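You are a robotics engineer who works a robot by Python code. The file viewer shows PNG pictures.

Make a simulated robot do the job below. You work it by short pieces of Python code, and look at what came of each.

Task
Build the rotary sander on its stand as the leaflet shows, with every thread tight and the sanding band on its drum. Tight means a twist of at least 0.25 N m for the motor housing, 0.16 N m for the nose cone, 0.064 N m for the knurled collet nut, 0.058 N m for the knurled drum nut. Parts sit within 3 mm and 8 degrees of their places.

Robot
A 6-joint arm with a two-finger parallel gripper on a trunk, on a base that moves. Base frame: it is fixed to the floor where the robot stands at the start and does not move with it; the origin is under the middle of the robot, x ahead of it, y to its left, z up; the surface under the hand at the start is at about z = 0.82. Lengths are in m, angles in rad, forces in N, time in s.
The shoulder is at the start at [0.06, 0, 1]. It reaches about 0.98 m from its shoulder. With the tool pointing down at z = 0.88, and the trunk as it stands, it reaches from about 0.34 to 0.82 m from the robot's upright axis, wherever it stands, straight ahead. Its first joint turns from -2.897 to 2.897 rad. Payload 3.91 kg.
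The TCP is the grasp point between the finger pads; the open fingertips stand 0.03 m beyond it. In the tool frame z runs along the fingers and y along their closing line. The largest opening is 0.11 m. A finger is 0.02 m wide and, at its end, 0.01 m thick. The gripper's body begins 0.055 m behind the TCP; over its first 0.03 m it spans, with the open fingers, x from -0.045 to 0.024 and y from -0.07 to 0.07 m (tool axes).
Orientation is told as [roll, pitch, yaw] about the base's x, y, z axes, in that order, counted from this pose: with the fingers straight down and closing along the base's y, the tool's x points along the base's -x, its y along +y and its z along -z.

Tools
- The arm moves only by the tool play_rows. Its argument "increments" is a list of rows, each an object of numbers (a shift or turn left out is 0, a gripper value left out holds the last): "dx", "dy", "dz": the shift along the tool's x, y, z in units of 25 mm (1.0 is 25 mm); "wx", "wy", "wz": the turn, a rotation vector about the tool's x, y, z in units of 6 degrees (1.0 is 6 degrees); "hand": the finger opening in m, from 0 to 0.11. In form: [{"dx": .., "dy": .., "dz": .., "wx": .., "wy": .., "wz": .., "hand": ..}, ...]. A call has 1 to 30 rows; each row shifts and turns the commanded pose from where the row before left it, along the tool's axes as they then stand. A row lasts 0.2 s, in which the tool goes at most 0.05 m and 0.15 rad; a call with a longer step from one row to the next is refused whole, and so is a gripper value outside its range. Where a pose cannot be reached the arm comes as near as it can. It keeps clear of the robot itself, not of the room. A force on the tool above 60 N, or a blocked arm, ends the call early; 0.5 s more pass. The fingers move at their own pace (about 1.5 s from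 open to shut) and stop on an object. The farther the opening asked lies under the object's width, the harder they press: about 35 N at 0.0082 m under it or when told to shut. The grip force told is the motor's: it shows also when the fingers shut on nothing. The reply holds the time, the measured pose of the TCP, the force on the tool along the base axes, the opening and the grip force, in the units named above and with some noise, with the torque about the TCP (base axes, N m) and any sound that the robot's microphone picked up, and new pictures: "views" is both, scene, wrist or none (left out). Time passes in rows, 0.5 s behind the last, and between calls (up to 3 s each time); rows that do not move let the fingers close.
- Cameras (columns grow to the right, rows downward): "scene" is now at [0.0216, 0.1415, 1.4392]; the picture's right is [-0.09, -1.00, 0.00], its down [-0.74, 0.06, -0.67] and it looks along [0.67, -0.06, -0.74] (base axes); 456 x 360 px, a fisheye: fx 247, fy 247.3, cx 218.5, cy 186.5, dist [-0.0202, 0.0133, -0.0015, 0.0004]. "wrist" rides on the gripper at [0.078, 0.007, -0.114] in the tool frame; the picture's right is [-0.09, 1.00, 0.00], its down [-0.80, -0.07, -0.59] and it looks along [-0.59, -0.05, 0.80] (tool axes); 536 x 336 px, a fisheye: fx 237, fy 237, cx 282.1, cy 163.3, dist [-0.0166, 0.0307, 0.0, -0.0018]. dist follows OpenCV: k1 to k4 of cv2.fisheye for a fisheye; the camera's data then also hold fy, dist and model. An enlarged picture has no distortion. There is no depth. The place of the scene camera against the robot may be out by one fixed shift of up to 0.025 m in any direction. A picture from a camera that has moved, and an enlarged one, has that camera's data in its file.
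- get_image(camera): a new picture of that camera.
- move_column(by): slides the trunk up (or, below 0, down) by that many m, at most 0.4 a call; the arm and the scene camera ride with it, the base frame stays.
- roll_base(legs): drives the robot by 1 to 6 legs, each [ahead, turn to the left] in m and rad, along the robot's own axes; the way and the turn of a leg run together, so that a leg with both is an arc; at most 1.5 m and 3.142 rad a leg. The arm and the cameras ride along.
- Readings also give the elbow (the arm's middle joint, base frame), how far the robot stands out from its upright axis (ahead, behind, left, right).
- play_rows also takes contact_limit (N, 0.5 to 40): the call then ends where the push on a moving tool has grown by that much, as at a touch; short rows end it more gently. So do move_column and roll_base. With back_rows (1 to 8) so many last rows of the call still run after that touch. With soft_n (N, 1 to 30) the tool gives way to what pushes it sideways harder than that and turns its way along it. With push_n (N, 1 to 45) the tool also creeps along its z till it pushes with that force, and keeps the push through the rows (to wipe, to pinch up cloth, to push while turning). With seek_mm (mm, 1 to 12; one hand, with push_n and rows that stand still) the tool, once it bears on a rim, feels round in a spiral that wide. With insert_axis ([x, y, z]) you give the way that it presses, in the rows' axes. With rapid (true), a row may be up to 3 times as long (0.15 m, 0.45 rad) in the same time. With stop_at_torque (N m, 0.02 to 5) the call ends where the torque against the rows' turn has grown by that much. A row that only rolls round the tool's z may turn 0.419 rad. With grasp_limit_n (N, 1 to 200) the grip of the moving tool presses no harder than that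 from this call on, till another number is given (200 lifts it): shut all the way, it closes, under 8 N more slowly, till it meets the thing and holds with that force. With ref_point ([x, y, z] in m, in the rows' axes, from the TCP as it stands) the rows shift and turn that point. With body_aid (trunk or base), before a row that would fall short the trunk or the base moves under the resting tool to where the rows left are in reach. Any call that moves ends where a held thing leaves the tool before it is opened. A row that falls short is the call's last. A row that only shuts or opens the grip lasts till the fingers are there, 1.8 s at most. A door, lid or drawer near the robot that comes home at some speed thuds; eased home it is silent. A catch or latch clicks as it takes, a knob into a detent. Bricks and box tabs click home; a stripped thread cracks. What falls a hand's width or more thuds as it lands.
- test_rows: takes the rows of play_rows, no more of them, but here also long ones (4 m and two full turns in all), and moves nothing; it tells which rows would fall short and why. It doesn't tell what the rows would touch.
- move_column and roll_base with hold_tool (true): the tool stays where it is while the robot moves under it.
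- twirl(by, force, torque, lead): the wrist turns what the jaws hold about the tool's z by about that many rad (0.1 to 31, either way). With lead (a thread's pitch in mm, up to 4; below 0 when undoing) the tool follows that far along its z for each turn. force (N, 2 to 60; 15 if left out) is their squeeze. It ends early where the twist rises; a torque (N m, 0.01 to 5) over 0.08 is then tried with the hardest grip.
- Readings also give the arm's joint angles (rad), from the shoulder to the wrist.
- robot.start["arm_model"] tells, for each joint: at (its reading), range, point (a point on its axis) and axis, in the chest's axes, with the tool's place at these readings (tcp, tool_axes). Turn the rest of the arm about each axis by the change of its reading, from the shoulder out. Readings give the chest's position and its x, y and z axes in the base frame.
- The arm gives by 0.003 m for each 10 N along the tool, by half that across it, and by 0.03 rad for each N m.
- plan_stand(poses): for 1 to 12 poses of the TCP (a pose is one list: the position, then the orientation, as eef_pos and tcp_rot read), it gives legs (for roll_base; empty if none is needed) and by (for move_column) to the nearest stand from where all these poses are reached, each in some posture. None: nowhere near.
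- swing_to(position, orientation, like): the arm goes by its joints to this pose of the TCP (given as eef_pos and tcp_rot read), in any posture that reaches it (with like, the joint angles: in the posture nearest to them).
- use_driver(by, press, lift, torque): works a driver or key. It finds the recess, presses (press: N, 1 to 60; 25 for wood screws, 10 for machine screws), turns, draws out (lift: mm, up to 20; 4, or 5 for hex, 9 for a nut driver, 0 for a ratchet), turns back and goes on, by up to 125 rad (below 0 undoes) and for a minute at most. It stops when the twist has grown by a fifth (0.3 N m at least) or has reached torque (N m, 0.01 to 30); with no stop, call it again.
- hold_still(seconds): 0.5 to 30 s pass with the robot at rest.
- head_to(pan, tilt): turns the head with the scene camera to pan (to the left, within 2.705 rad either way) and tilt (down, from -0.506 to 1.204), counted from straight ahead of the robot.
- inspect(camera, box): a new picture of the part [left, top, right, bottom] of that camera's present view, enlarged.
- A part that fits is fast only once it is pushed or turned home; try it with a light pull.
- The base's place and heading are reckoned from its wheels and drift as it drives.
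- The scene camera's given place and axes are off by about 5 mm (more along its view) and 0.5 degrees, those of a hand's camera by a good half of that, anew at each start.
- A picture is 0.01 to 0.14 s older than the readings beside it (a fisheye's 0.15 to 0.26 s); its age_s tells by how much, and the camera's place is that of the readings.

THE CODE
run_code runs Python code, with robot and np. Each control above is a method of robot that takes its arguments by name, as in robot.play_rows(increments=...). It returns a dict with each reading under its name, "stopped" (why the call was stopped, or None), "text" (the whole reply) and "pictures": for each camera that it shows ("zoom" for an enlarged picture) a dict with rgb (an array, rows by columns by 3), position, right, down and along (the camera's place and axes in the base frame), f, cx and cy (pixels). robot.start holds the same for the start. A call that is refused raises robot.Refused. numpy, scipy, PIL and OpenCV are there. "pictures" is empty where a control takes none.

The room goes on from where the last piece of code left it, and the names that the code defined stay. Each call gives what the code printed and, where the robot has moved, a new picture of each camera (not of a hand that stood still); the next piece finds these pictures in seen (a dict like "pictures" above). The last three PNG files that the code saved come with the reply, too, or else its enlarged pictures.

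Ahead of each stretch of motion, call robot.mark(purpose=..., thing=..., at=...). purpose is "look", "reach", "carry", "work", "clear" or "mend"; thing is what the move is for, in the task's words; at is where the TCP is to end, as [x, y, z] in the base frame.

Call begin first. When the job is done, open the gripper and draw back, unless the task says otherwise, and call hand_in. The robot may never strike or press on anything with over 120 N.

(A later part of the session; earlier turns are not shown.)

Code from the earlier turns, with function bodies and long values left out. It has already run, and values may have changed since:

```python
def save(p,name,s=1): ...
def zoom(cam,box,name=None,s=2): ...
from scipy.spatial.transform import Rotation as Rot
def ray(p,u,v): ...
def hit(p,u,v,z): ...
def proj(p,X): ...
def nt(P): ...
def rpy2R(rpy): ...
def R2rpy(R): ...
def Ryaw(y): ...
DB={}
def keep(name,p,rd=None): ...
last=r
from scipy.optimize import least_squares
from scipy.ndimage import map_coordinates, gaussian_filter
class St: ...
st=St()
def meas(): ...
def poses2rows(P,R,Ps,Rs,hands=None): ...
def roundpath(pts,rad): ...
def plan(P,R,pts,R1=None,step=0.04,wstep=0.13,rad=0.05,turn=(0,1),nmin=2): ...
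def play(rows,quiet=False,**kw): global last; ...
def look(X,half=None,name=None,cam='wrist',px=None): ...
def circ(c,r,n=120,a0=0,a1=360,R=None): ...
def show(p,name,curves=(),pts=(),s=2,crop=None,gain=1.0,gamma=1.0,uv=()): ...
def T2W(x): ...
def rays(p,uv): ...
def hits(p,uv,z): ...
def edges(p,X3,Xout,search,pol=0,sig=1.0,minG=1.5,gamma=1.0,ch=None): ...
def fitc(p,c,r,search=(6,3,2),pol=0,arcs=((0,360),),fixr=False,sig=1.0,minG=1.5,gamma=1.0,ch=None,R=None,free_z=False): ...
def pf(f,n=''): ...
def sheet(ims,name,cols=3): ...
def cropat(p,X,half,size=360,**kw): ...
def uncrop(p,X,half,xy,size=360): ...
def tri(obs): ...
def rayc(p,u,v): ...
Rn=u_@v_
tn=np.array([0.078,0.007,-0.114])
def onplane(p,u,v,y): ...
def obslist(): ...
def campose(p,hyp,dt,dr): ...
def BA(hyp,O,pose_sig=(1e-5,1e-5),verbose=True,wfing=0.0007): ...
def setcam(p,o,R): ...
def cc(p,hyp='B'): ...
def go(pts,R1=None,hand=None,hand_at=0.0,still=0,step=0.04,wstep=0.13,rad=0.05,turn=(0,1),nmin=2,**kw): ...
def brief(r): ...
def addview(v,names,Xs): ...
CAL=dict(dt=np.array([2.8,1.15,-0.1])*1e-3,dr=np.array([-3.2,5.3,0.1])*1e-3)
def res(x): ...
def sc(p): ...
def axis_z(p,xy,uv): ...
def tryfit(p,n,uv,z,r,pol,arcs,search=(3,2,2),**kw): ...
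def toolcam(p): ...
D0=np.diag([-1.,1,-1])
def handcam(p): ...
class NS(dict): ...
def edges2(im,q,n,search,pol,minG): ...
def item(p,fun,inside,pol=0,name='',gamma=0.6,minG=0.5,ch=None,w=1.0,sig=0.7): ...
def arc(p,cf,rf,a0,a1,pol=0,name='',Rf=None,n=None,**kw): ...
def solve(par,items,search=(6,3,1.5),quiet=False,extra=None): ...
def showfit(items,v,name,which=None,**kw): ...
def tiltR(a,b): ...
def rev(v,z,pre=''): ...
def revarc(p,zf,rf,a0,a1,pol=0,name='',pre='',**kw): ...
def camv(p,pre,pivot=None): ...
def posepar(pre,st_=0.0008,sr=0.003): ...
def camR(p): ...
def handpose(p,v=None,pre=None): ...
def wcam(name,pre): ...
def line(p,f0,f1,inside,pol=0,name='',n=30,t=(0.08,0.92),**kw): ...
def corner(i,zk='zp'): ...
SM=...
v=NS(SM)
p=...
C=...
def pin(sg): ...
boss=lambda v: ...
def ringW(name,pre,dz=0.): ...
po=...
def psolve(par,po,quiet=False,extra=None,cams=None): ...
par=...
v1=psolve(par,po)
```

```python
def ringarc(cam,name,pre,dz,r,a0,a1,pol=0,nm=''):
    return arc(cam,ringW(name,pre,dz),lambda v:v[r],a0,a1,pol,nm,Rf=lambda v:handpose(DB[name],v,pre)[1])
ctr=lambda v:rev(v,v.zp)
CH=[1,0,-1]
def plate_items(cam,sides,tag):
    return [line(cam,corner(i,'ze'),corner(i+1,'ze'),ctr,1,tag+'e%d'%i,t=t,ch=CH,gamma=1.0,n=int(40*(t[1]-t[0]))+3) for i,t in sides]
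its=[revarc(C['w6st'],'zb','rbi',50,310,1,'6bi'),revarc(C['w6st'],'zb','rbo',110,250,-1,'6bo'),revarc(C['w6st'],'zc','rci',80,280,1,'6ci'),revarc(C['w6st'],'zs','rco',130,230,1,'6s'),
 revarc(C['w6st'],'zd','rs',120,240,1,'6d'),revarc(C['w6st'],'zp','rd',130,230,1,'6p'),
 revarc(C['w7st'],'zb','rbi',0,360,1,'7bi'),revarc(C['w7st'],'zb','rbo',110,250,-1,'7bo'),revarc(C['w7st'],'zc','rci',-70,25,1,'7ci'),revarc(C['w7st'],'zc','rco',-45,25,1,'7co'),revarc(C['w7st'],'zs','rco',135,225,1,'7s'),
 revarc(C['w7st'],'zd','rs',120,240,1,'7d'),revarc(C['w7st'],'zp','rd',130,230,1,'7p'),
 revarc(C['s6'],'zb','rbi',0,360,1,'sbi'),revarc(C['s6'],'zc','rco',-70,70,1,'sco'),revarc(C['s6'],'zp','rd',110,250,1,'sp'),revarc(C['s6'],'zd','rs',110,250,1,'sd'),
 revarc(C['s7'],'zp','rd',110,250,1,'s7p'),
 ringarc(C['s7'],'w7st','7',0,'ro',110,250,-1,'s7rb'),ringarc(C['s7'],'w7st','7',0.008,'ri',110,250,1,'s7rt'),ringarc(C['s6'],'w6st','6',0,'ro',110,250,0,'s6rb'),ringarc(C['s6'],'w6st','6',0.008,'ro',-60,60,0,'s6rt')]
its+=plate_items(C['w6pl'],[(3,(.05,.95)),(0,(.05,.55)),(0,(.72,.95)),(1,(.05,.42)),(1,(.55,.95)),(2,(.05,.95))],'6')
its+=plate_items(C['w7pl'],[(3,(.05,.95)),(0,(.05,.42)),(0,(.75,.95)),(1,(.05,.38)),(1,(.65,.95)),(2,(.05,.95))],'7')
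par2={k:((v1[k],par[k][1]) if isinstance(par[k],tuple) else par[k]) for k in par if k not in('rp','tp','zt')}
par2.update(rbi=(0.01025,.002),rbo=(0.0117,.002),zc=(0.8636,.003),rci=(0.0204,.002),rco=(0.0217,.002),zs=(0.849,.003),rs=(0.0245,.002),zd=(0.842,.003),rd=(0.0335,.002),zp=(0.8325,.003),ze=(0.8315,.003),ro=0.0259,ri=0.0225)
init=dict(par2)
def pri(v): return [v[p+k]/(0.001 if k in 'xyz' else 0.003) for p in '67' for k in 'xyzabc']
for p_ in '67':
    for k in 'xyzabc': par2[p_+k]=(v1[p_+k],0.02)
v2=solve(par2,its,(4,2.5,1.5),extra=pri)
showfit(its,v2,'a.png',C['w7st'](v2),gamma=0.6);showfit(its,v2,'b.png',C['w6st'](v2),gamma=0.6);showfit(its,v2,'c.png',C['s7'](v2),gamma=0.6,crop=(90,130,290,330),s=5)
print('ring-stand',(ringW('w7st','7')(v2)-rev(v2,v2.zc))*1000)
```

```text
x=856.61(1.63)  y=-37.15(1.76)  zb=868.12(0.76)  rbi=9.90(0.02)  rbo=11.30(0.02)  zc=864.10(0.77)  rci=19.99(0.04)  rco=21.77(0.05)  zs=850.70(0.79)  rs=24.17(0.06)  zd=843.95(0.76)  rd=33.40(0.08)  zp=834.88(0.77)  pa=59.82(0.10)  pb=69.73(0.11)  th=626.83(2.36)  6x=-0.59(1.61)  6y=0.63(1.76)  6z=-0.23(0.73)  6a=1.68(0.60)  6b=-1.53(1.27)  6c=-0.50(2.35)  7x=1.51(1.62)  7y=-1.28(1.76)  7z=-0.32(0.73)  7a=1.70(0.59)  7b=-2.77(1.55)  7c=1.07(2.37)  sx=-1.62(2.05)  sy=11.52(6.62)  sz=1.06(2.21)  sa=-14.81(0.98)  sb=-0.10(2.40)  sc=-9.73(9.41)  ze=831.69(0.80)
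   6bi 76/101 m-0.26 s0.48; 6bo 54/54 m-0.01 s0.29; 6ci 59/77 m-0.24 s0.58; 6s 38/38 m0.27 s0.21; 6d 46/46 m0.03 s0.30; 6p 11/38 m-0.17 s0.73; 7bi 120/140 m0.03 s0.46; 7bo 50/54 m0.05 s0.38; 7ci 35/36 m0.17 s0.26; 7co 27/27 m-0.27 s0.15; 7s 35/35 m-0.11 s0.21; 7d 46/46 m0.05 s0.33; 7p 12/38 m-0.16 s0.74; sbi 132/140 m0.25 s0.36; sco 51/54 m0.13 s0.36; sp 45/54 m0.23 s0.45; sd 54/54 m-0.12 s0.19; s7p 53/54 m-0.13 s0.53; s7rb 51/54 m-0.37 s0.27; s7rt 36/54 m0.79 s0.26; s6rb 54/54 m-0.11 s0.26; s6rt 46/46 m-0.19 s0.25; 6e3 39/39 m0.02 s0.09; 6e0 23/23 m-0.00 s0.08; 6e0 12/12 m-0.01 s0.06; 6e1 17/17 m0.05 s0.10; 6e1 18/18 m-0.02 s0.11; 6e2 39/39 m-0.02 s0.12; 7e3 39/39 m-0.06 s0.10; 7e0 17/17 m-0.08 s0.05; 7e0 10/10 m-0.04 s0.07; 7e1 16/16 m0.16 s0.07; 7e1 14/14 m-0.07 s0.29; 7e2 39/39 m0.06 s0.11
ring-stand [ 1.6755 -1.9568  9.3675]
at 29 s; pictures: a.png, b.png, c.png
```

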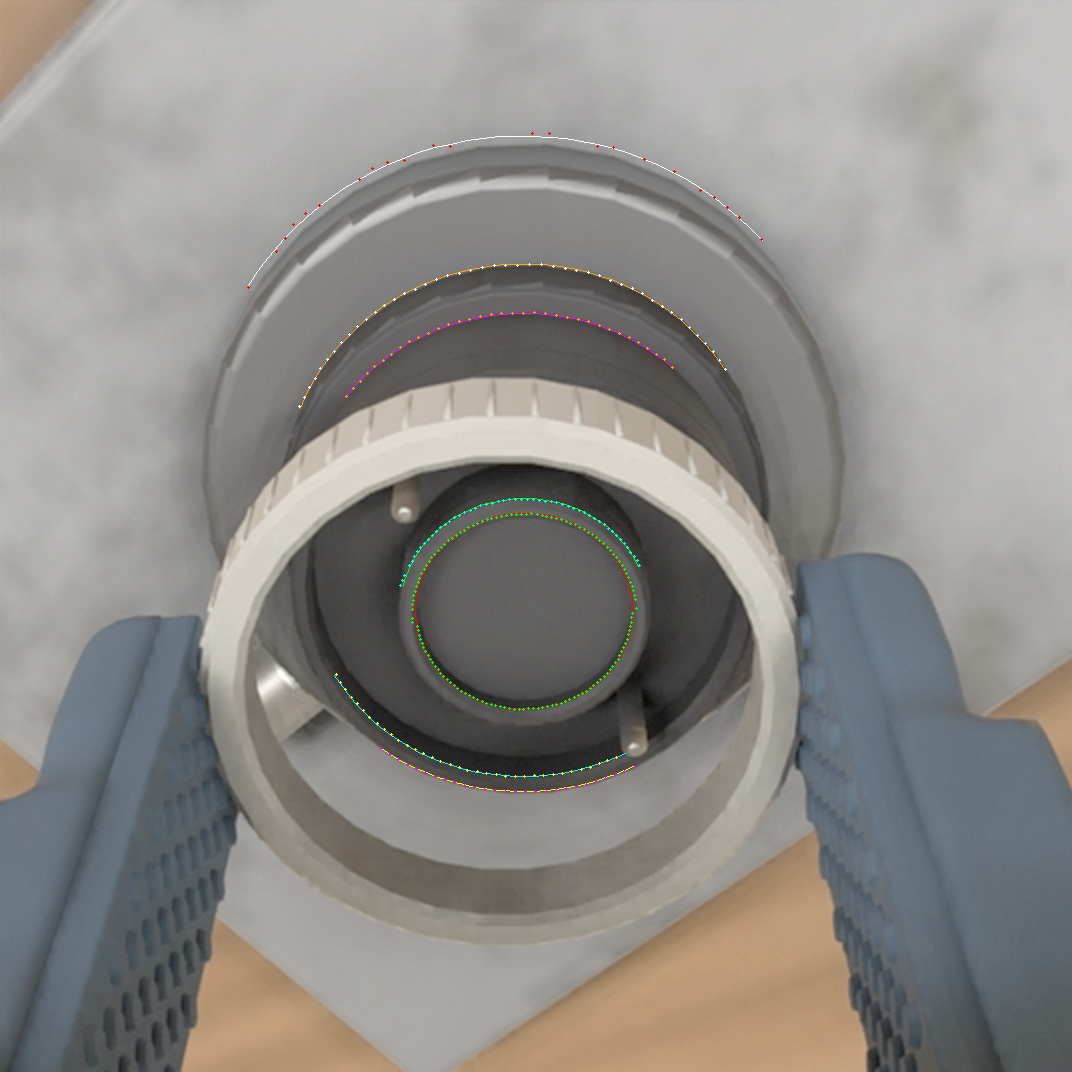

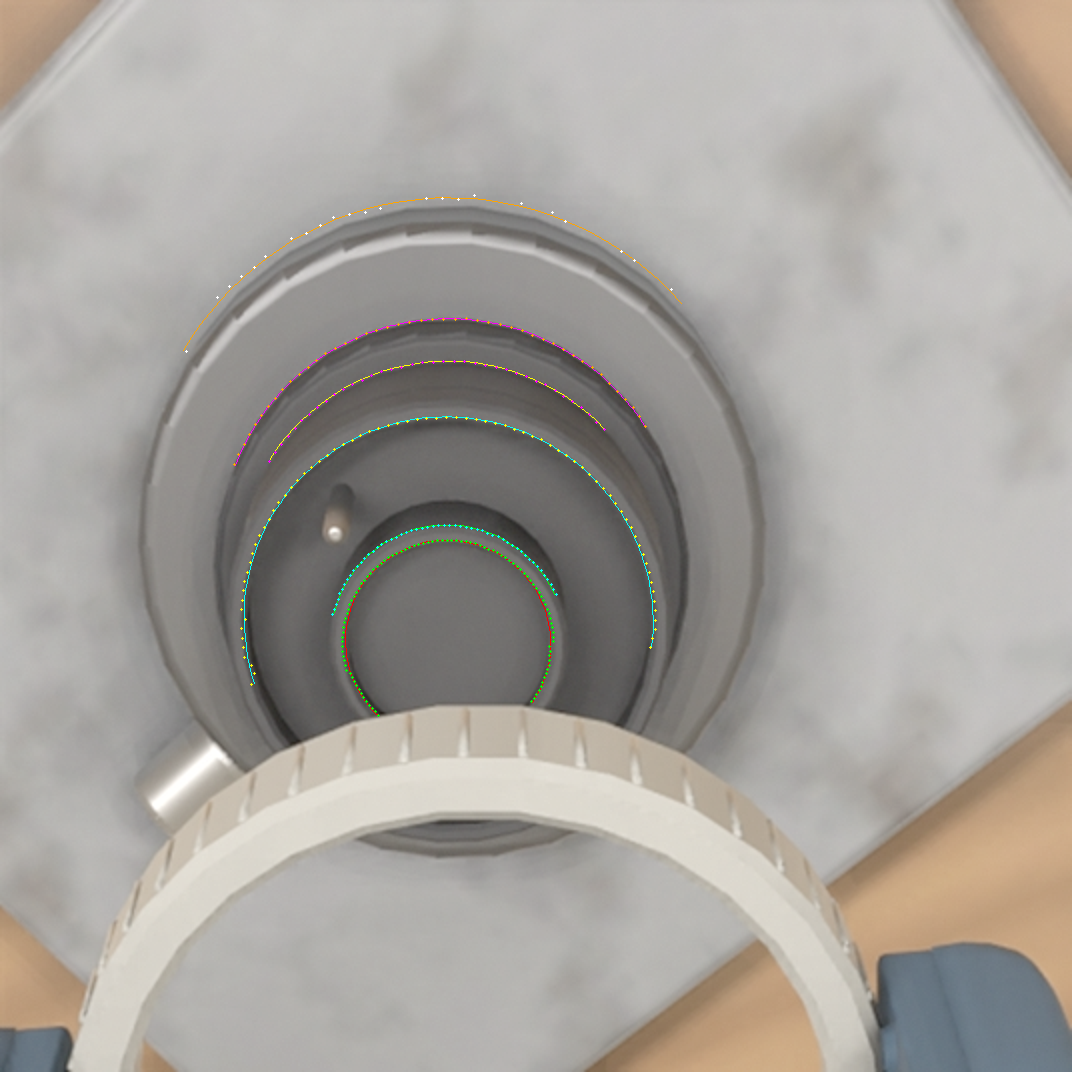

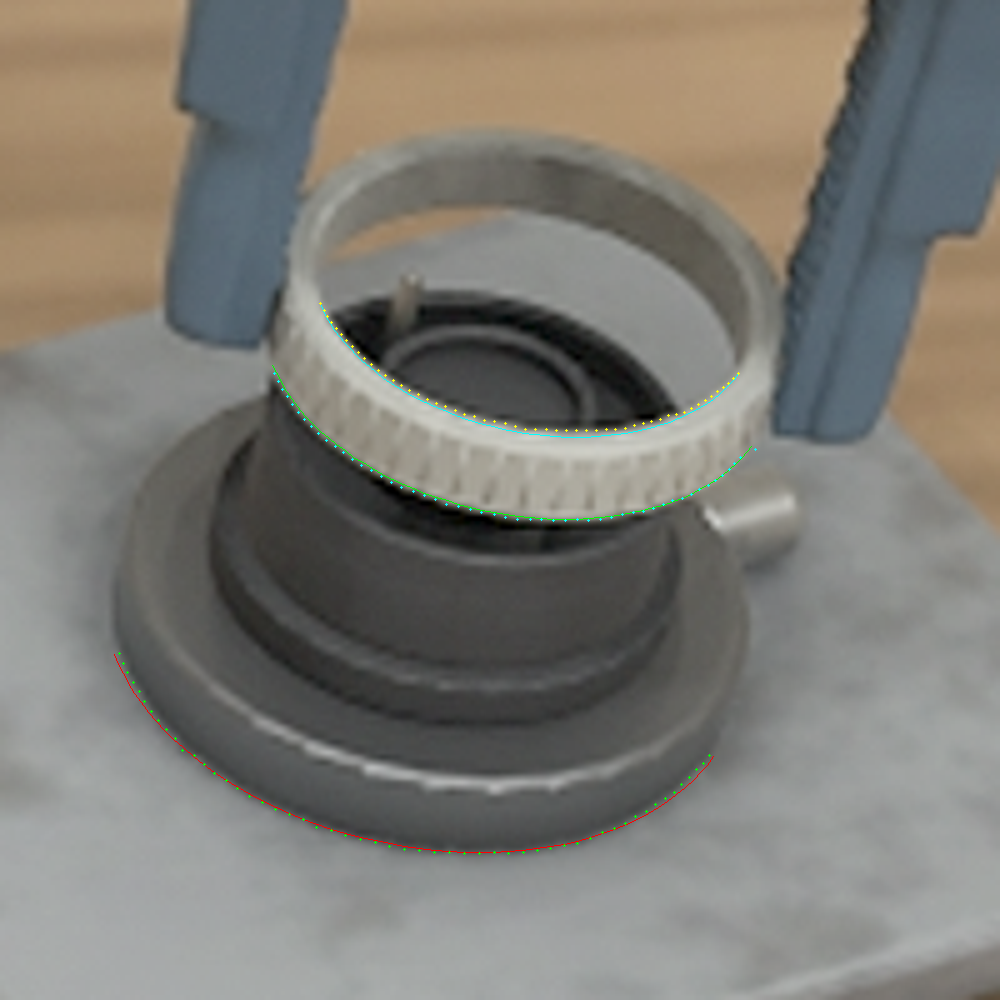

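```python
def plate_edge(i,camf,t,n):
    tt=np.linspace(t[0],t[1],n)[:,None]
    def f(v):
        o=camf(v)['position']; ang=v.th+[-np.pi/2,0,np.pi/2,np.pi][i]; nrm=np.array([np.cos(ang),np.sin(ang),0]); tg=np.array([-nrm[1],nrm[0],0])
        half,L=(v.pb,v.pa) if i in(0,2) else (v.pa,v.pb); c=np.array([v.x,v.y,0.]); sc_=(o-c)@nrm; best=None
        for zc in (v.zp-v.rr,v.zp-v.ph+v.rr):
            d=np.array([half-v.rr-sc_,zc-o[2]]); D=np.linalg.norm(d); a=np.arctan2(d[0],-d[1])+np.arcsin(v.rr/D)
            if best is None or a>best[0]: best=(a,half-v.rr+v.rr*np.cos(a),zc+v.rr*np.sin(a))
        return c+nrm*best[1]+np.array([0,0,best[2]])+tg*L*(2*tt-1)
    return f
def woodmask(p,X,c):
    q=proj(p,X); n=q-proj(p,c); tg=np.gradient(q,axis=0); nn=np.c_[-tg[:,1],tg[:,0]]; nn/=np.linalg.norm(nn,axis=1)[:,None]; nn*=np.sign((nn*n).sum(1))[:,None]
    im=gaussian_filter(p['rgb'].astype(float),(1,1,0)); H,Wd=im.shape[:2]; d=max(4,0.004*p['f']/np.linalg.norm(c-p['position']))
    def at(q): return np.stack([map_coordinates(im[...,k],[q[:,1],q[:,0]],order=1,cval=0) for k in range(3)],1)
    o=at(q+nn*d); i_=at(q-nn*d)
    ok=(o[:,0]>1.25*o[:,2])&(o[:,0]>60)&(np.abs(i_[:,0]-i_[:,2])<0.13*i_[:,1])&(i_[:,1]>0.55*o[:,1])&(i_[:,1]>50)
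    ok=ok&np.roll(ok,1)&np.roll(ok,-1)
    return ok
def plate_auto(camf,v,tag='',n=60):
    its=[]
    for i in range(4):
        f=plate_edge(i,camf,(0.05,0.95),n); ok=woodmask(camf(v),f(v),rev(v,v.zp))
        runs=np.split(np.arange(n),np.where(np.diff(ok.astype(int))!=0)[0]+1)
        for r_ in runs:
            if ok[r_[0]] and len(r_)>=4:
                tt=np.linspace(0.05,0.95,n); its.append(item(camf,plate_edge(i,camf,(tt[r_[0]],tt[r_[-1]]),len(r_)),ctr,1,tag+'e%d'%i,ch=CH,gamma=1.0,minG=1.5))
    return its
its=[it for it in its if 'e' not in it.name[1:2] and it.name not in('6p','7p','s7rt')]
par3={k:((v2[k],par2[k][1]) if isinstance(par2[k],tuple) else par2[k]) for k in par2 if k!='ze'}
par3.update(rr=(0.0015,0.0005),ph=(0.010,0.001),zp=(0.8335,0.002),pa=(0.06,0.001),pb=(0.07,0.001),rd=(0.0326,0.001),sy=(v2.sy,0.004))
v=NS({k:(a[0] if isinstance(a,tuple) else a) for k,a in par3.items()})
for k,t in (('w6pl','6'),('w7pl','7'),('w7st','7s'),('s6','s6'),('s7','s7')): its+=plate_auto(C[k],v,t)
its+=[revarc(C['w6st'],'zp','rd',130,230,1,'6p'),revarc(C['w7st'],'zp','rd',130,230,1,'7p')]
v3=solve(par3,its,(5,2.5,1.5),extra=pri)
showfit(its,v3,'a.png',C['w7pl'](v3));showfit(its,v3,'b.png',C['s6'](v3))
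print('ring-stand',(ringW('w7st','7')(v3)-rev(v3,v3.zc))*1000)
```

```text
x=855.81(3.42)  y=-36.38(1.41)  zb=868.77(0.72)  rbi=9.87(0.01)  rbo=11.26(0.02)  zc=864.75(0.72)  rci=19.91(0.02)  rco=21.71(0.04)  zs=851.37(0.73)  rs=24.14(0.04)  zd=844.78(0.72)  rd=32.53(0.05)  zp=834.94(0.73)  pa=59.70(0.05)  pb=69.62(0.06)  th=626.29(2.16)  6x=-0.91(3.41)  6y=1.25(1.41)  6z=-0.35(0.71)  6a=2.44(0.47)  6b=0.31(0.81)  6c=-1.03(2.17)  7x=0.98(3.41)  7y=-0.52(1.41)  7z=-0.13(0.71)  7a=1.08(0.48)  7b=-1.46(0.84)  7c=0.30(2.16)  sx=-0.79(3.46)  sy=9.81(2.07)  sz=-1.62(1.17)  sa=-12.48(0.46)  sb=-1.92(0.95)  sc=-8.45(2.26)  rr=3.73(0.24)  ph=12.66(0.20)
   6bi 76/101 m-0.22 s0.48; 6bo 54/54 m-0.01 s0.31; 6ci 58/77 m-0.23 s0.60; 6s 38/38 m0.26 s0.19; 6d 46/46 m0.02 s0.26; 7bi 119/140 m0.05 s0.44; 7bo 50/54 m0.04 s0.38; 7ci 35/36 m0.12 s0.23; 7co 27/27 m-0.21 s0.14; 7s 35/35 m-0.08 s0.20; 7d 46/46 m0.02 s0.29; sbi 130/140 m0.19 s0.37; sco 50/54 m0.04 s0.37; sp 54/54 m0.17 s0.26; sd 54/54 m-0.07 s0.20; s7p 54/54 m-0.09 s0.28; s7rb 52/54 m0.04 s0.23; s6rb 54/54 m-0.12 s0.27; s6rt 46/46 m-0.15 s0.32; 6e0 36/37 m0.02 s0.18; 6e0 16/16 m0.08 s0.06; 6e1 27/27 m0.01 s0.12; 6e1 26/26 m-0.15 s0.11; 6e2 60/60 m0.03 s0.13; 6e3 60/60 m0.04 s0.09; 7e0 24/24 m-0.07 s0.07; 7e0 17/17 m0.05 s0.06; 7e1 13/13 m0.30 s0.09; 7e1 18/18 m0.03 s0.07; 7e2 60/60 m0.01 s0.08; 7e3 60/60 m-0.04 s0.11; 7se0 11/11 m0.05 s0.06; 7se1 7/7 m-0.27 s0.05; s6e0 60/60 m-0.06 s0.06; s6e1 60/60 m0.02 s0.06; s6e3 7/7 m0.21 s0.11; s6e3 19/19 m0.19 s0.31; s6e3 25/25 m0.06 s0.26; s7e0 36/36 m0.02 s0.07; s7e1 30/30 m0.15 s0.06; s7e2 5/5 m-0.52 s0.25; s7e3 7/7 m0.03 s0.24; s7e3 20/20 m-0.02 s0.29; s7e3 26/26 m-0.14 s0.18; 6p 36/38 m-0.16 s0.41; 7p 37/38 m0.11 s0.48
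ring-stand [ 1.9143 -1.9754  8.9084]
at 29 s; pictures: a.png, b.png
```

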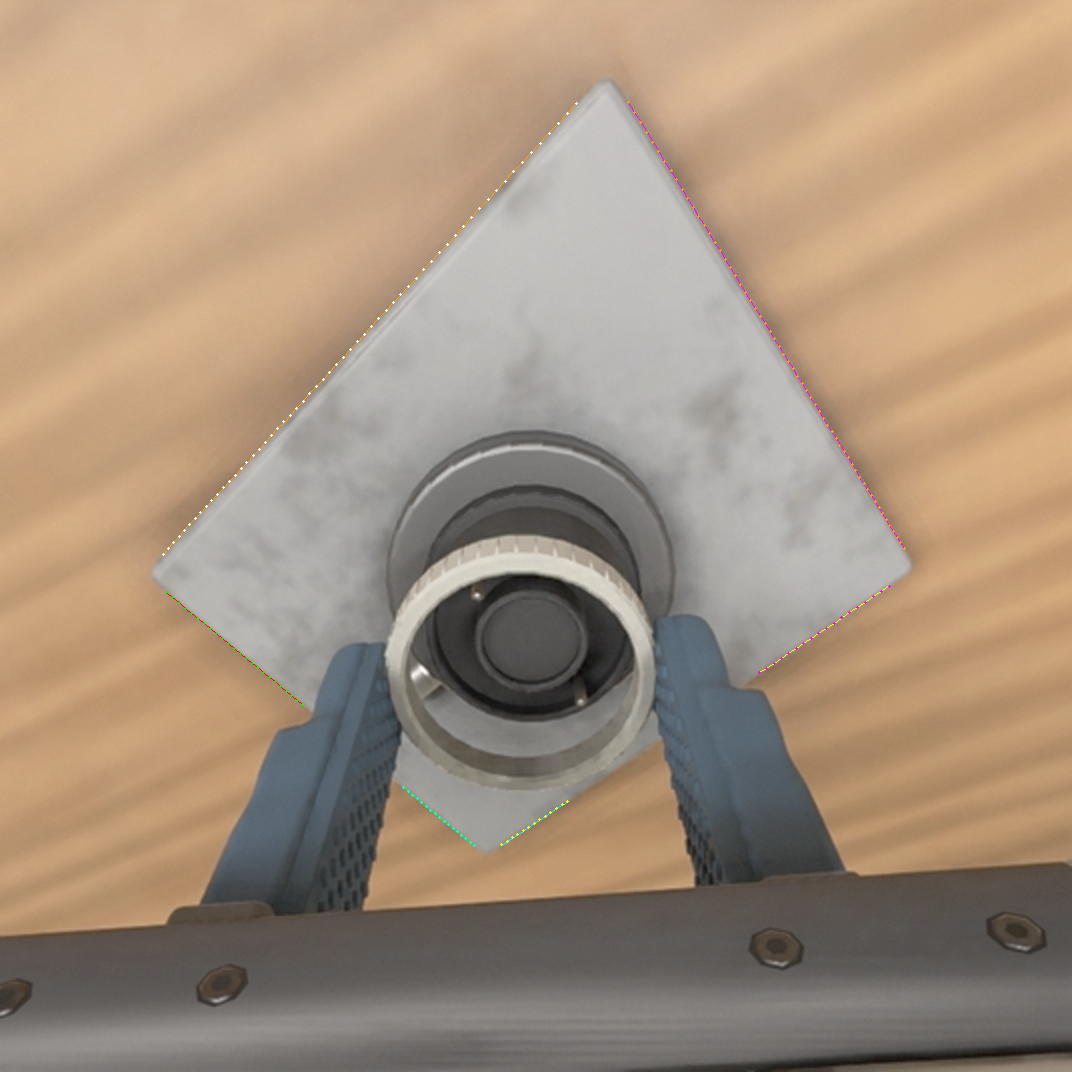

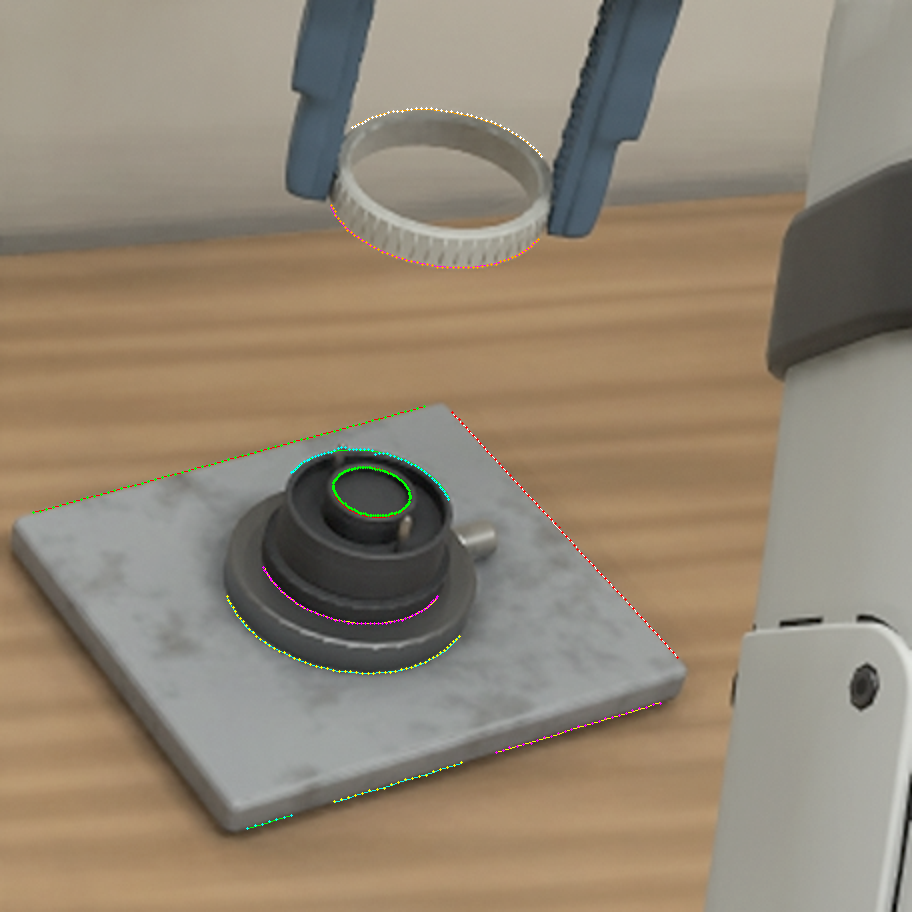

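```python
SM={k:v3[k] for k in v3 if k[0] not in '67' and k not in('sx','sy','sz','sa','sb','sc')}; SCN={k:v3[k] for k in('sx','sy','sz','sa','sb','sc')}
AX=np.array([SM['x'],SM['y'],0.])
TR=[]; nview=[7]
def locate(circles=(('zp','rd',-50,50,1),),quiet=True,name=None,save_=None):
    nview[0]+=1; nm='w%dpl'%nview[0]
    look([SM['x'],SM['y'],0.833],0.105,nm); camf=wcam(nm,'h'); v=NS(SM)
    par={**SM,**posepar('h',0.0015,0.004)}
    its=plate_auto(camf,v); v=solve(par,its,(10,5),quiet=True)
    def pr(v): return [v['h'+k]/(0.0015 if k in 'xyz' else 0.004) for k in 'xyzabc']
    its=plate_auto(camf,v)
    o=camf(v)['position']; az=np.degrees(np.arctan2(o[1]-SM['y'],o[0]-SM['x']))
    its+=[revarc(camf,z,r_,az+a0,az+a1,pol,z) for z,r_,a0,a1,pol in circles]
    v=solve({**SM,**{'h'+k:(v['h'+k],0.05) for k in 'xyzabc'}},its,(2.5,1.5),quiet=quiet,extra=pr)
    P,R=handpose(DB[nm],v,'h'); st.tP,st.tR,st.v,st.nm=P,R,v,nm
    Pm,Rm=meas(); pA=DB[nm]; RA=camR(pA)@Rn.T; PA=pA['position']-RA@tn
    TR.append(dict(cmd=st.P.copy(),cmdR=st.R.copy(),meas=Pm,measR=Rm,A=PA,AR=RA,true=P,trueR=R@D0,q=pA['q'],F=last['wrist_force']))
    rv=lambda R_:np.round(Rot.from_matrix(R@D0@R_.T).as_rotvec()*1000,1)
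    print('true',np.round(P*1000,2),'-cmd',np.round((P-st.P)*1000,2),rv(st.R),'-meas',np.round((P-Pm)*1000,2),rv(Rm),'-A',np.round((P-PA)*1000,2),rv(RA),'n',sum(len(i.idx) for i in its))
    if save_: showfit(its,v,save_)
    return P,R
def tcam(p): # a wrist picture taken in the located pose, with its true camera
    return setcam(p,st.tP+st.tR@D0@(tn+CAL['dt']),st.tR@D0@Rot.from_rotvec(CAL['dr']).as_matrix()@Rn)
def off(xh): 
    X=st.tP+st.tR@np.array(xh); d=X-AX; print('  part - axis: %.2f %.2f  z %.2f'%tuple(d*1000)); return d
RING=[-0.00303,0,-0.0295]
locate(quiet=False); d=off(RING)
r=go([st.P+[-d[0],-d[1],-0.003],st.P+[-d[0],-d[1],-0.0055]],step=0.002,rad=0.001,still=2)
locate(); d=off(RING)
```

```text
hx=0.98(0.12)  hy=-0.49(0.10)  hz=-0.15(0.07)  ha=1.38(1.23)  hb=-2.42(1.59)  hc=0.68(0.51)
   e0 23/23 m-0.07 s0.07; e0 17/17 m0.00 s0.05; e1 12/12 m0.12 s0.07; e1 18/18 m-0.01 s0.08; e2 60/60 m-0.00 s0.10; e3 60/60 m0.04 s0.12; zp 38/38 m-0.11 s0.17
true [860.68 -38.39 903.15] -cmd [ 0.68 -0.89 -1.85] [ 2.4 -3.4 -1.3] -meas [ 0.98 -0.49 -0.15] [ 1.4 -2.4  0.7] -A [-0.14  0.71 -1.15] [ 2.8 -2.2  2. ] n 228
  part - axis: 1.94 -1.94  z 873.64
t=30.5 P=[0.8584, -0.0366, 0.8992] rot=[0.001, -0.001, -0.002] F=[-0.4, -0.5, -1.1] T=[0.01, 0.0, 0.04] gap=0.0505 grip=13.3 meanF=[-0.3, 0.04, -0.32]
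  rows 8 meas-cmd mm [ 0.34 -1.04 -0.3 ] mrad [ 1. -1. -2.]
true [859.52 -35.86 898.36] -cmd [ 1.46 -0.3  -1.14] [ 2.2 -4.6 -1.3] -meas [ 1.12  0.74 -0.84] [ 1.2 -3.6  0.7] -A [0.31 0.9  0.18] [ 3.9 -5.   3.3] n 229
  part - axis: 0.82 0.58  z 868.84
at 31 s; pictures: scene, wrist, 155_zoom.png, 158_zoom.png
```

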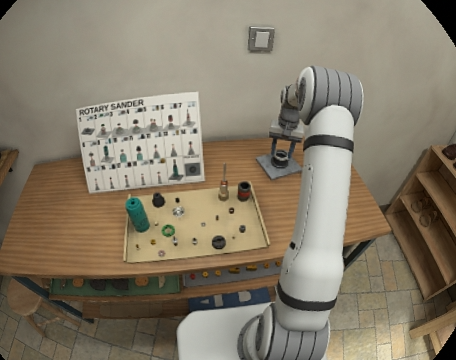

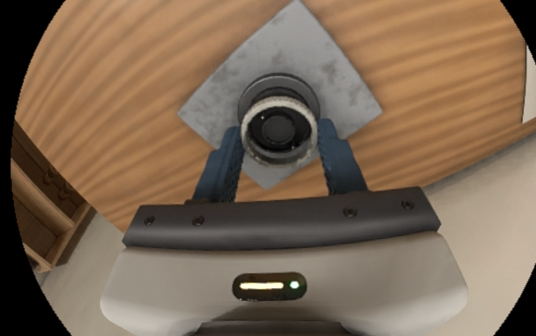

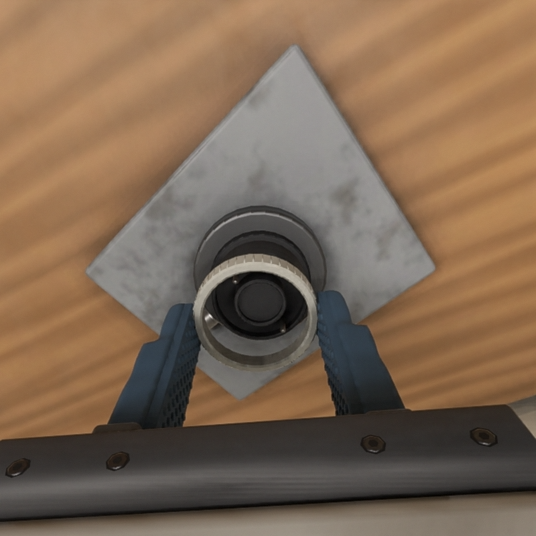

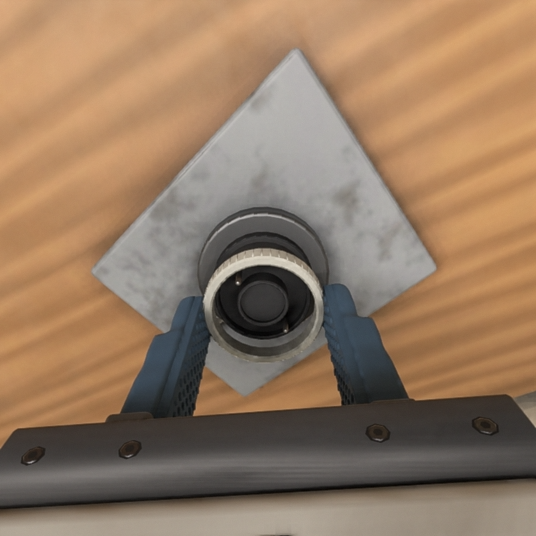

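```python
r=go([st.P+[-d[0],-d[1],-0.0015],st.P+[-d[0],-d[1],-0.003]],step=0.001,rad=0.001,still=1)
locate(); d=off(RING)
show(tcam(look(rev(NS(SM),0.865),0.035,'tmp')),'a.png',gamma=0.6)
```

```text
t=32.2 P=[0.8574, -0.0371, 0.8957] rot=[0.001, -0.001, -0.002] F=[-0.6, -0.2, 0.1] T=[0.01, -0.02, 0.03] gap=0.0505 grip=13.7
  rows 7 meas-cmd mm [ 0.16 -0.96 -0.8 ] mrad [ 1. -1. -2.]
true [858.15 -37.27 894.66] -cmd [ 0.91 -1.12 -1.84] [ 2.  -4.9 -1.3] -meas [ 0.75 -0.17 -1.04] [ 1.  -3.9  0.7] -A [-0.66  1.16 -0.69] [ 2.9 -2.9  1.7] n 239
  part - axis: -0.54 -0.83  z 865.14
at 32 s; pictures: scene, wrist, a.png
```

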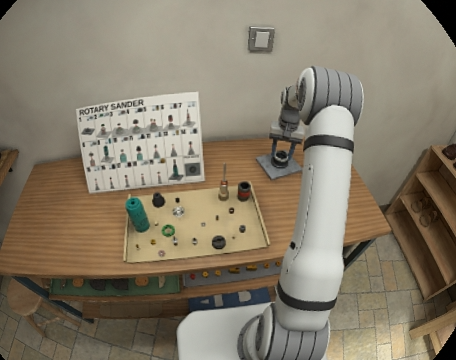

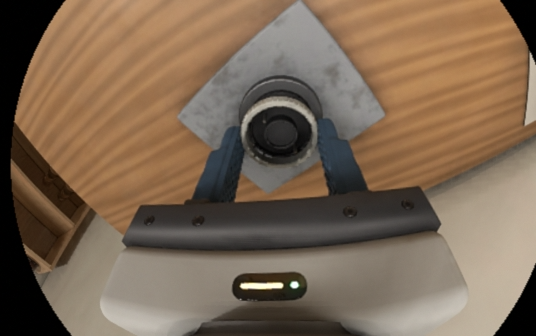

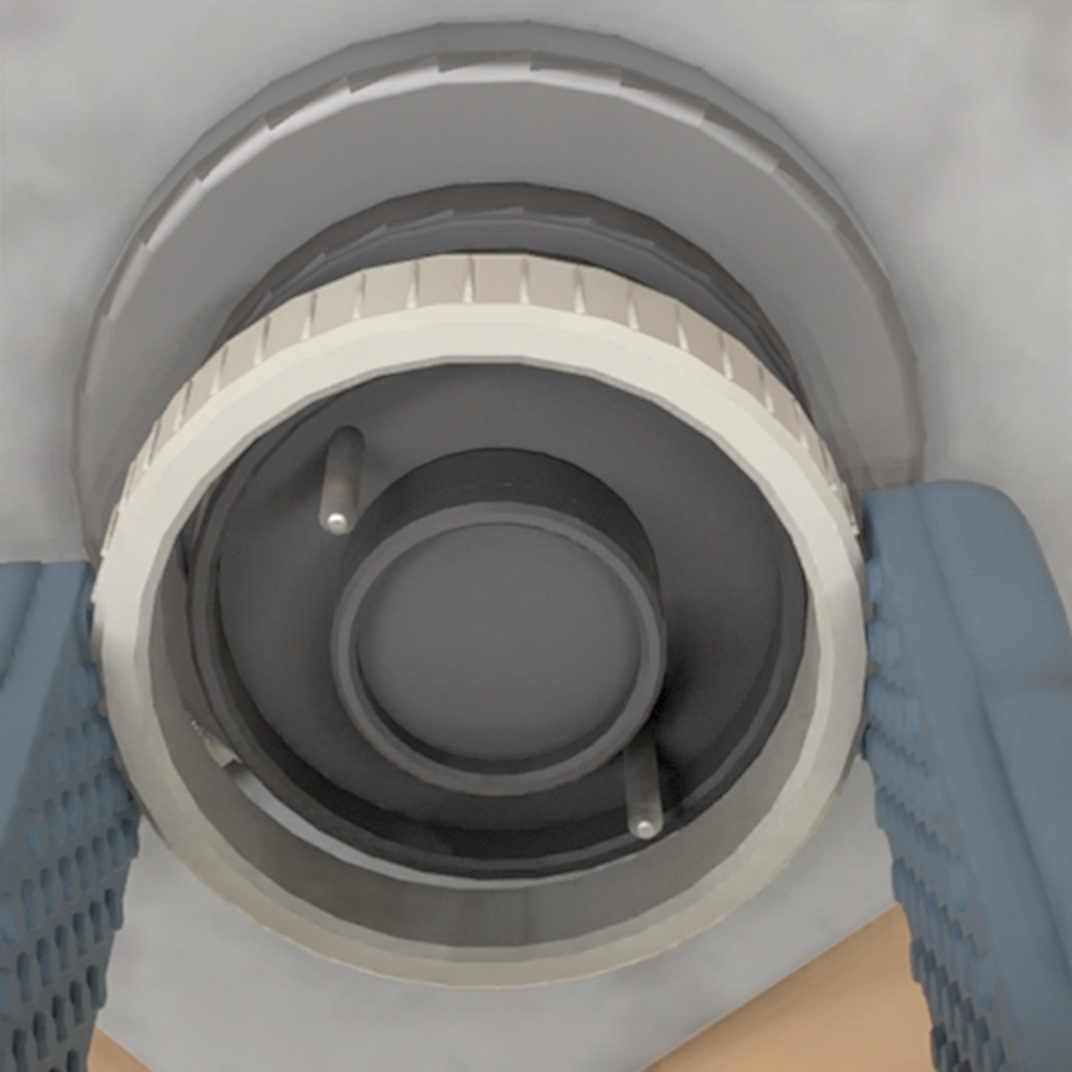

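```python
P1=st.P+[0.0004,0.0005,0]
r=go([P1+[0,0,-0.0003],P1+[0,0,-0.0148]],step=0.0015,rad=0.0005,contact_limit=6,still=2)
locate(); d=off(RING)
show(tcam(look(rev(NS(SM),0.86),0.035,'w_ringseat')),'a.png',gamma=0.6)
show(keep('s8',zoom('scene',[255,130,315,190])),'b.png',gamma=0.6)
```

```text
t=35.6 P=[0.8583, -0.0372, 0.8801] rot=[0.001, 0.0, -0.002] F=[-0.5, 1.1, -0.3] T=[0.04, 0.0, -0.01] gap=0.0505 grip=14.3 meanF=[-0.85, 1.38, -0.54]
  rows 16 meas-cmd mm [ 0.66 -1.56 -1.6 ] mrad [ 1. -0. -2.]
true [859.63 -37.15 880.34] -cmd [ 1.99 -1.5  -1.36] [ 3.  -4.7 -1.3] -meas [1.33 0.05 0.24] [ 2.  -4.7  0.7] -A [-1.47  1.67  0.2 ] [ 3.8 -5.5  1.6] n 226
  part - axis: 0.93 -0.68  z 850.83
at 36 s; pictures: scene, wrist, a.png, b.png
```

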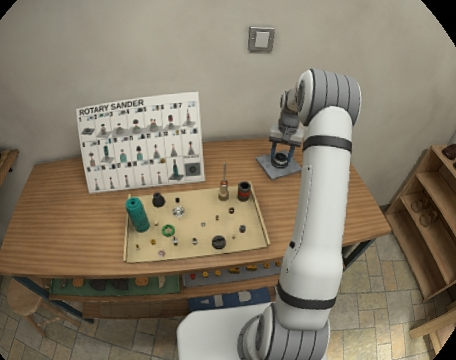

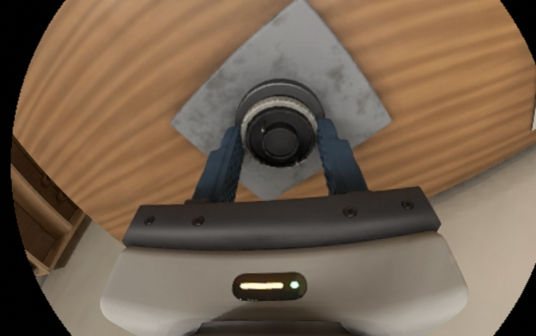

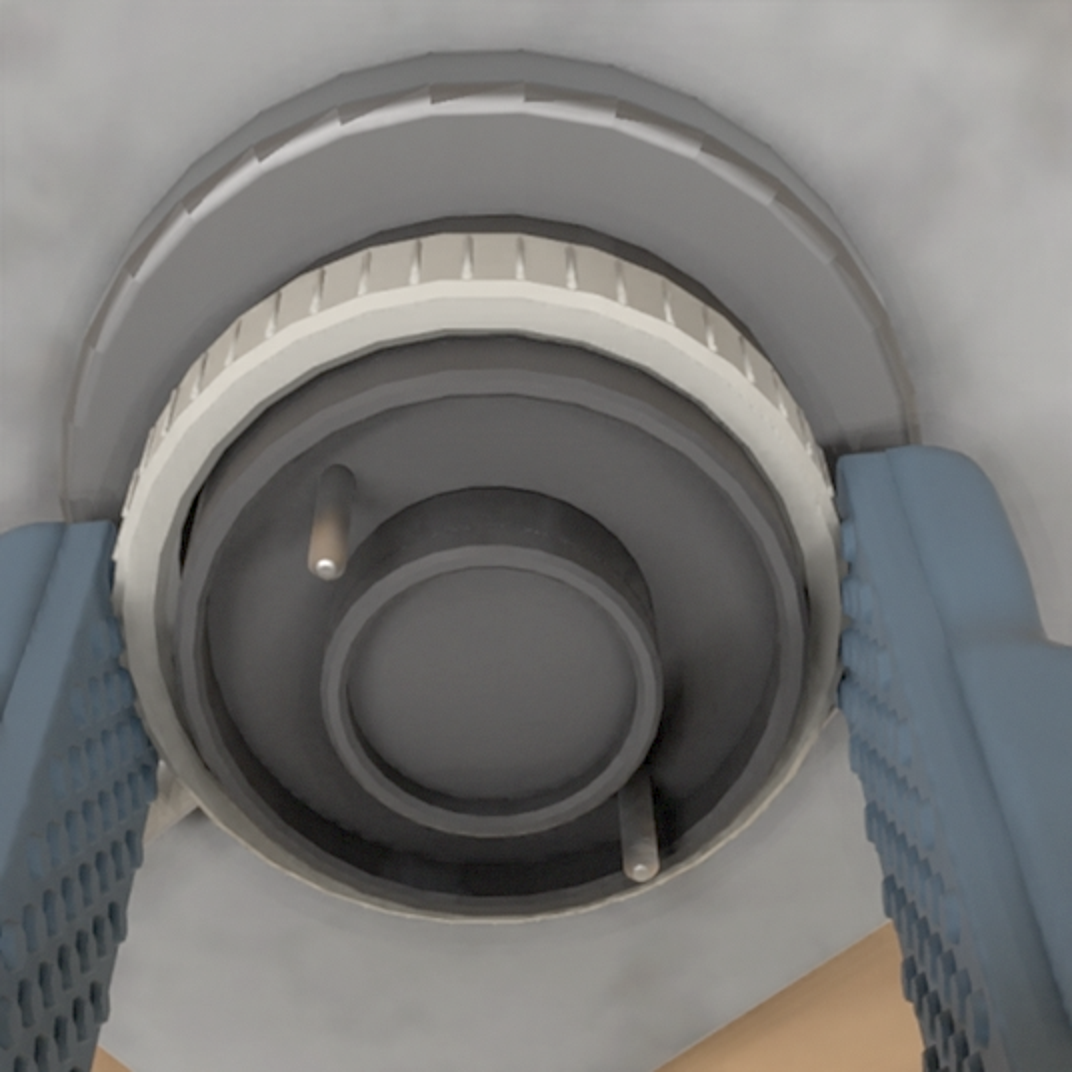

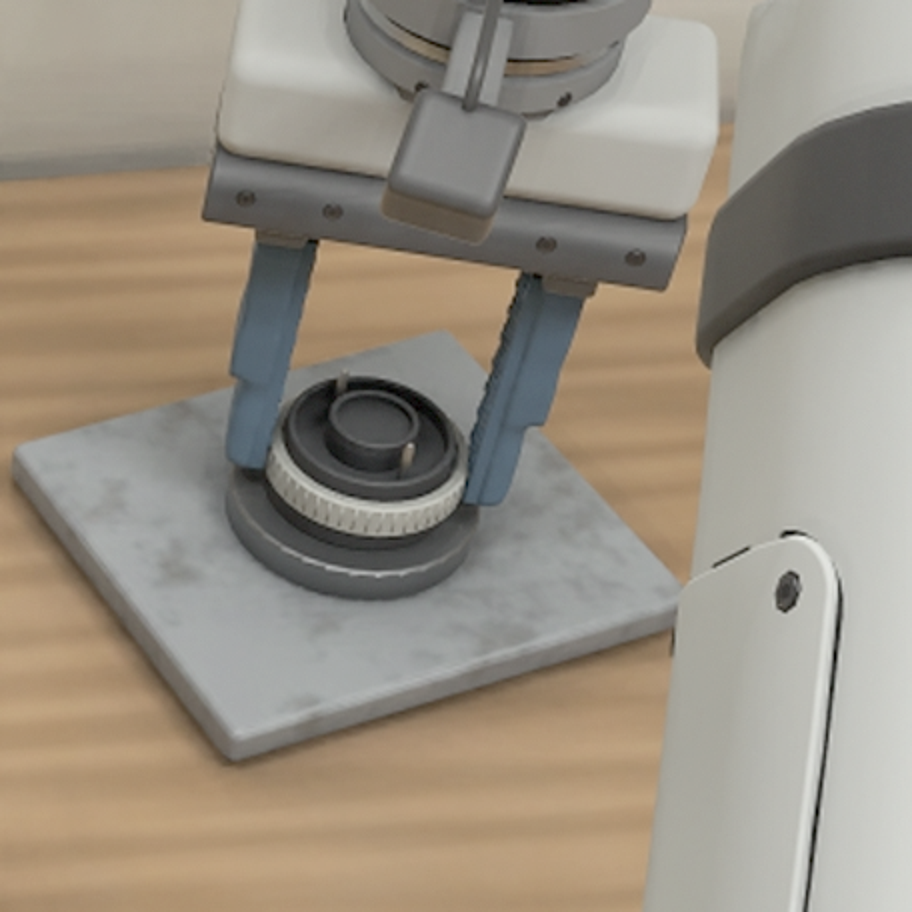

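```python
r=go([st.P+[-0.0006,0.0005,-0.003]],step=0.0006,contact_limit=4,still=2)
locate(); d=off(RING)
pz=tcam(look(rev(NS(SM),0.865),0.03,'w_pins')); DB['w_pins']=pz; show(pz,'a.png',gamma=0.6)
```

```text
t=37.6 P=[0.8578, -0.0365, 0.881] rot=[0.001, -0.001, -0.002] F=[-0.7, -1.4, 0.6] T=[-0.03, 0.02, 0.03] gap=0.0505 grip=13.0 STOP:stopped in row 7: the force on the tool changed by as much as was asked; the commanded pose now lies on the row's line, as far along as the tool got
  rows 11 meas-cmd mm [ 0.26 -0.94 -0.21] mrad [ 1. -1. -2.]
true [858.41 -36.1  879.52] -cmd [ 0.87 -0.54 -1.69] [ 2.1 -5.7 -1. ] -meas [ 0.61  0.4  -1.48] [ 1.1 -4.7  1. ] -A [-0.81  0.15  0.68] [ 0.7 -5.2  3.1] n 224
  part - axis: -0.26 0.35  z 850.00
at 38 s; pictures: scene, wrist, a.png
```

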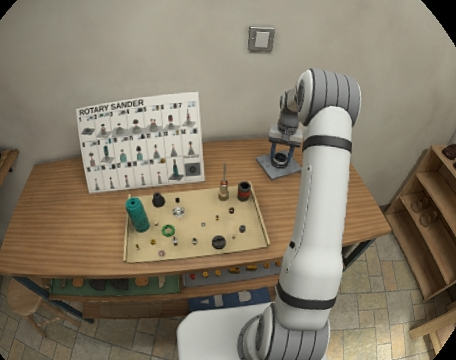

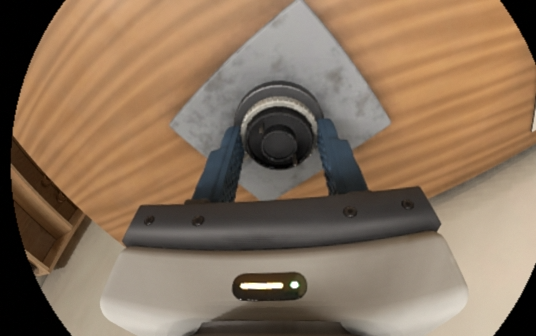

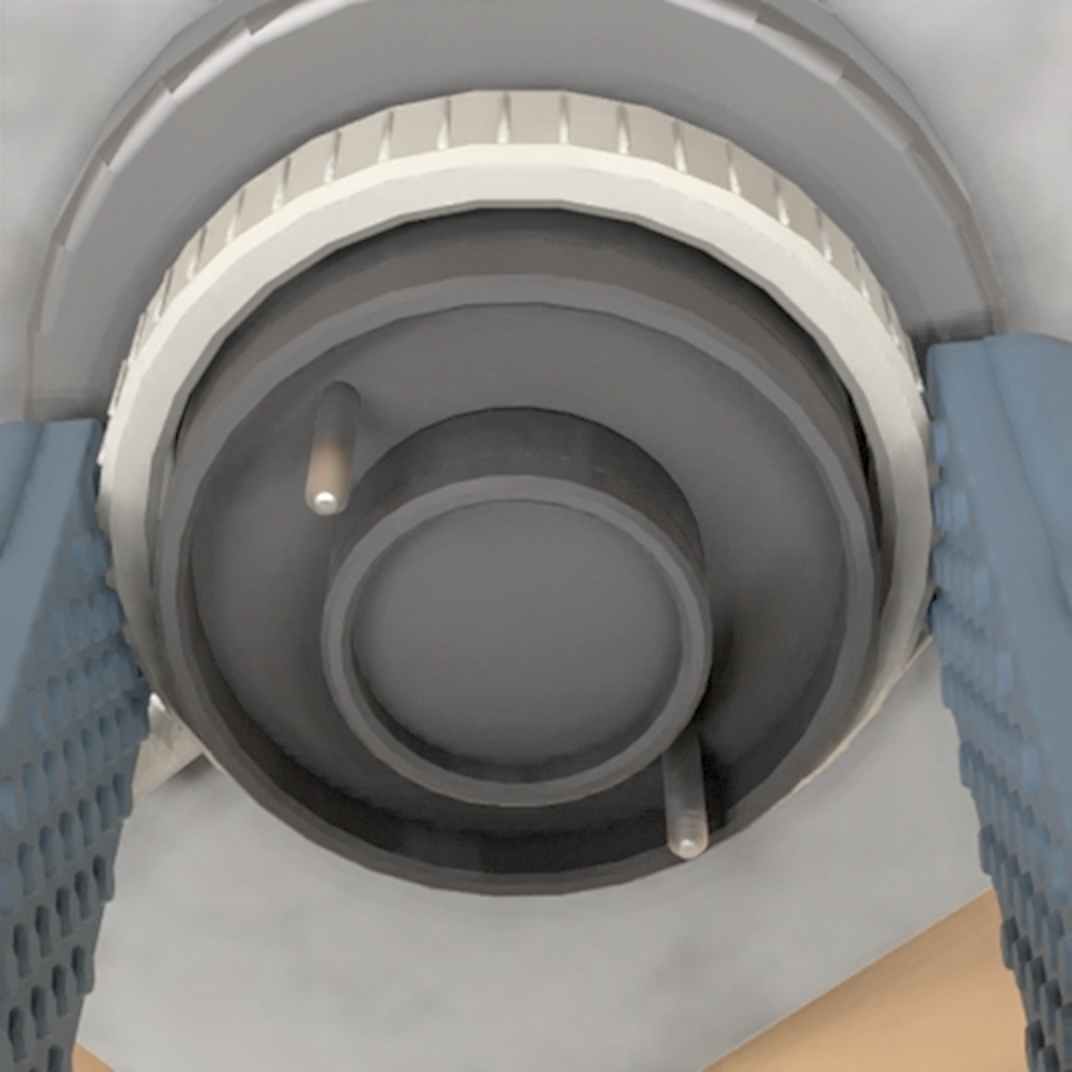

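```python
v=NS(SM)
its=[revarc(pz,'zb','rbi',0,360,1,'bi'),revarc(pz,'zb','rbo',110,250,-1,'bo'),revarc(pz,'zb','rbo',-70,20,-1,'bo2'),revarc(pz,'zc','rci',100,260,1,'ci'),revarc(pz,'zc','rci',-80,15,1,'ci2'),
     revarc(pz,'zc','rco',120,240,-1,'co'),revarc(pz,'zc','rco',-30,15,1,'co2'),revarc(pz,'zf','rbo',130,230,1,'floor'),revarc(pz,'zf','rci',-50,10,-1,'floor2'),revarc(pz,'zbf','rbi',-40,40,-1,'bfloor')]
par=dict(SM); par.update({k:(SM[k],0.002) for k in('zb','zc','rbi','rbo','rci','rco')}); par.update(zf=(0.860,0.003),zbf=(0.866,0.003),y=(SM['y'],0.001))
vv=solve(par,its,(6,3,1.5)); showfit(its,vv,'a.png',gamma=0.5)
cams={'a':lambda v:pz,'b':lambda v:C['w6st'](v3),'c':lambda v:C['w7st'](v3),'s':lambda v:C['s6'](v3)}
def pin(sg,zk='zt'): return lambda v:np.array([v.x+sg*v.rp*np.cos(v.tp),v.y+sg*v.rp*np.sin(v.tp),v[zk]])
vp=psolve({**SM,'rp':(0.0155,.003),'tp':(0.626,.1),'zt':(0.872,.005),'zf':(0.86,.005)},[('a',pin(-1),324,501),('a',pin(1),688,845),('b',pin(-1),335,534),('c',pin(-1),404,513),('c',pin(1),634,747),('a',pin(-1,'zf'),341,400)],cams=cams)
print('pin dia',np.linalg.norm(hit(pz,305/2,492/2,0.871)-hit(pz,347/2,496/2,0.871))*1000)
p=cc(DB['w1a']); show(p,'b.png',crop=(125,220,225,320),s=8)
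```

```text
y=-36.37(0.01)  zb=868.83(0.02)  rbi=9.80(0.01)  rbo=11.32(0.01)  zc=864.82(0.02)  rci=19.86(0.01)  rco=21.50(0.01)  zf=860.59(0.04)  zbf=866.77(0.04)
   bi 114/140 m-0.05 s0.61; bo 54/54 m0.14 s0.31; bo2 3/35 m-1.45 s0.05; ci 37/62 m-0.21 s0.66; ci2 35/36 m0.22 s0.37; co 42/46 m0.15 s0.35; co2 2/17 m-1.19 s0.04; floor 38/38 m-0.01 s0.15; floor2 13/23 m-0.18 s0.80; bfloor 19/31 m0.09 s0.60
rp=15.55(0.06)  tp=630.11(3.53)  zt=872.63(0.10)  zf=860.56(0.21)
   res [ 0.7  0.5  0.  -0.   0.  -0.6  0.2 -0.2  0.2 -0.1 -0.9 -0.1]
pin dia 2.3085570070838815
at 38 s; pictures: a.png, b.png
```

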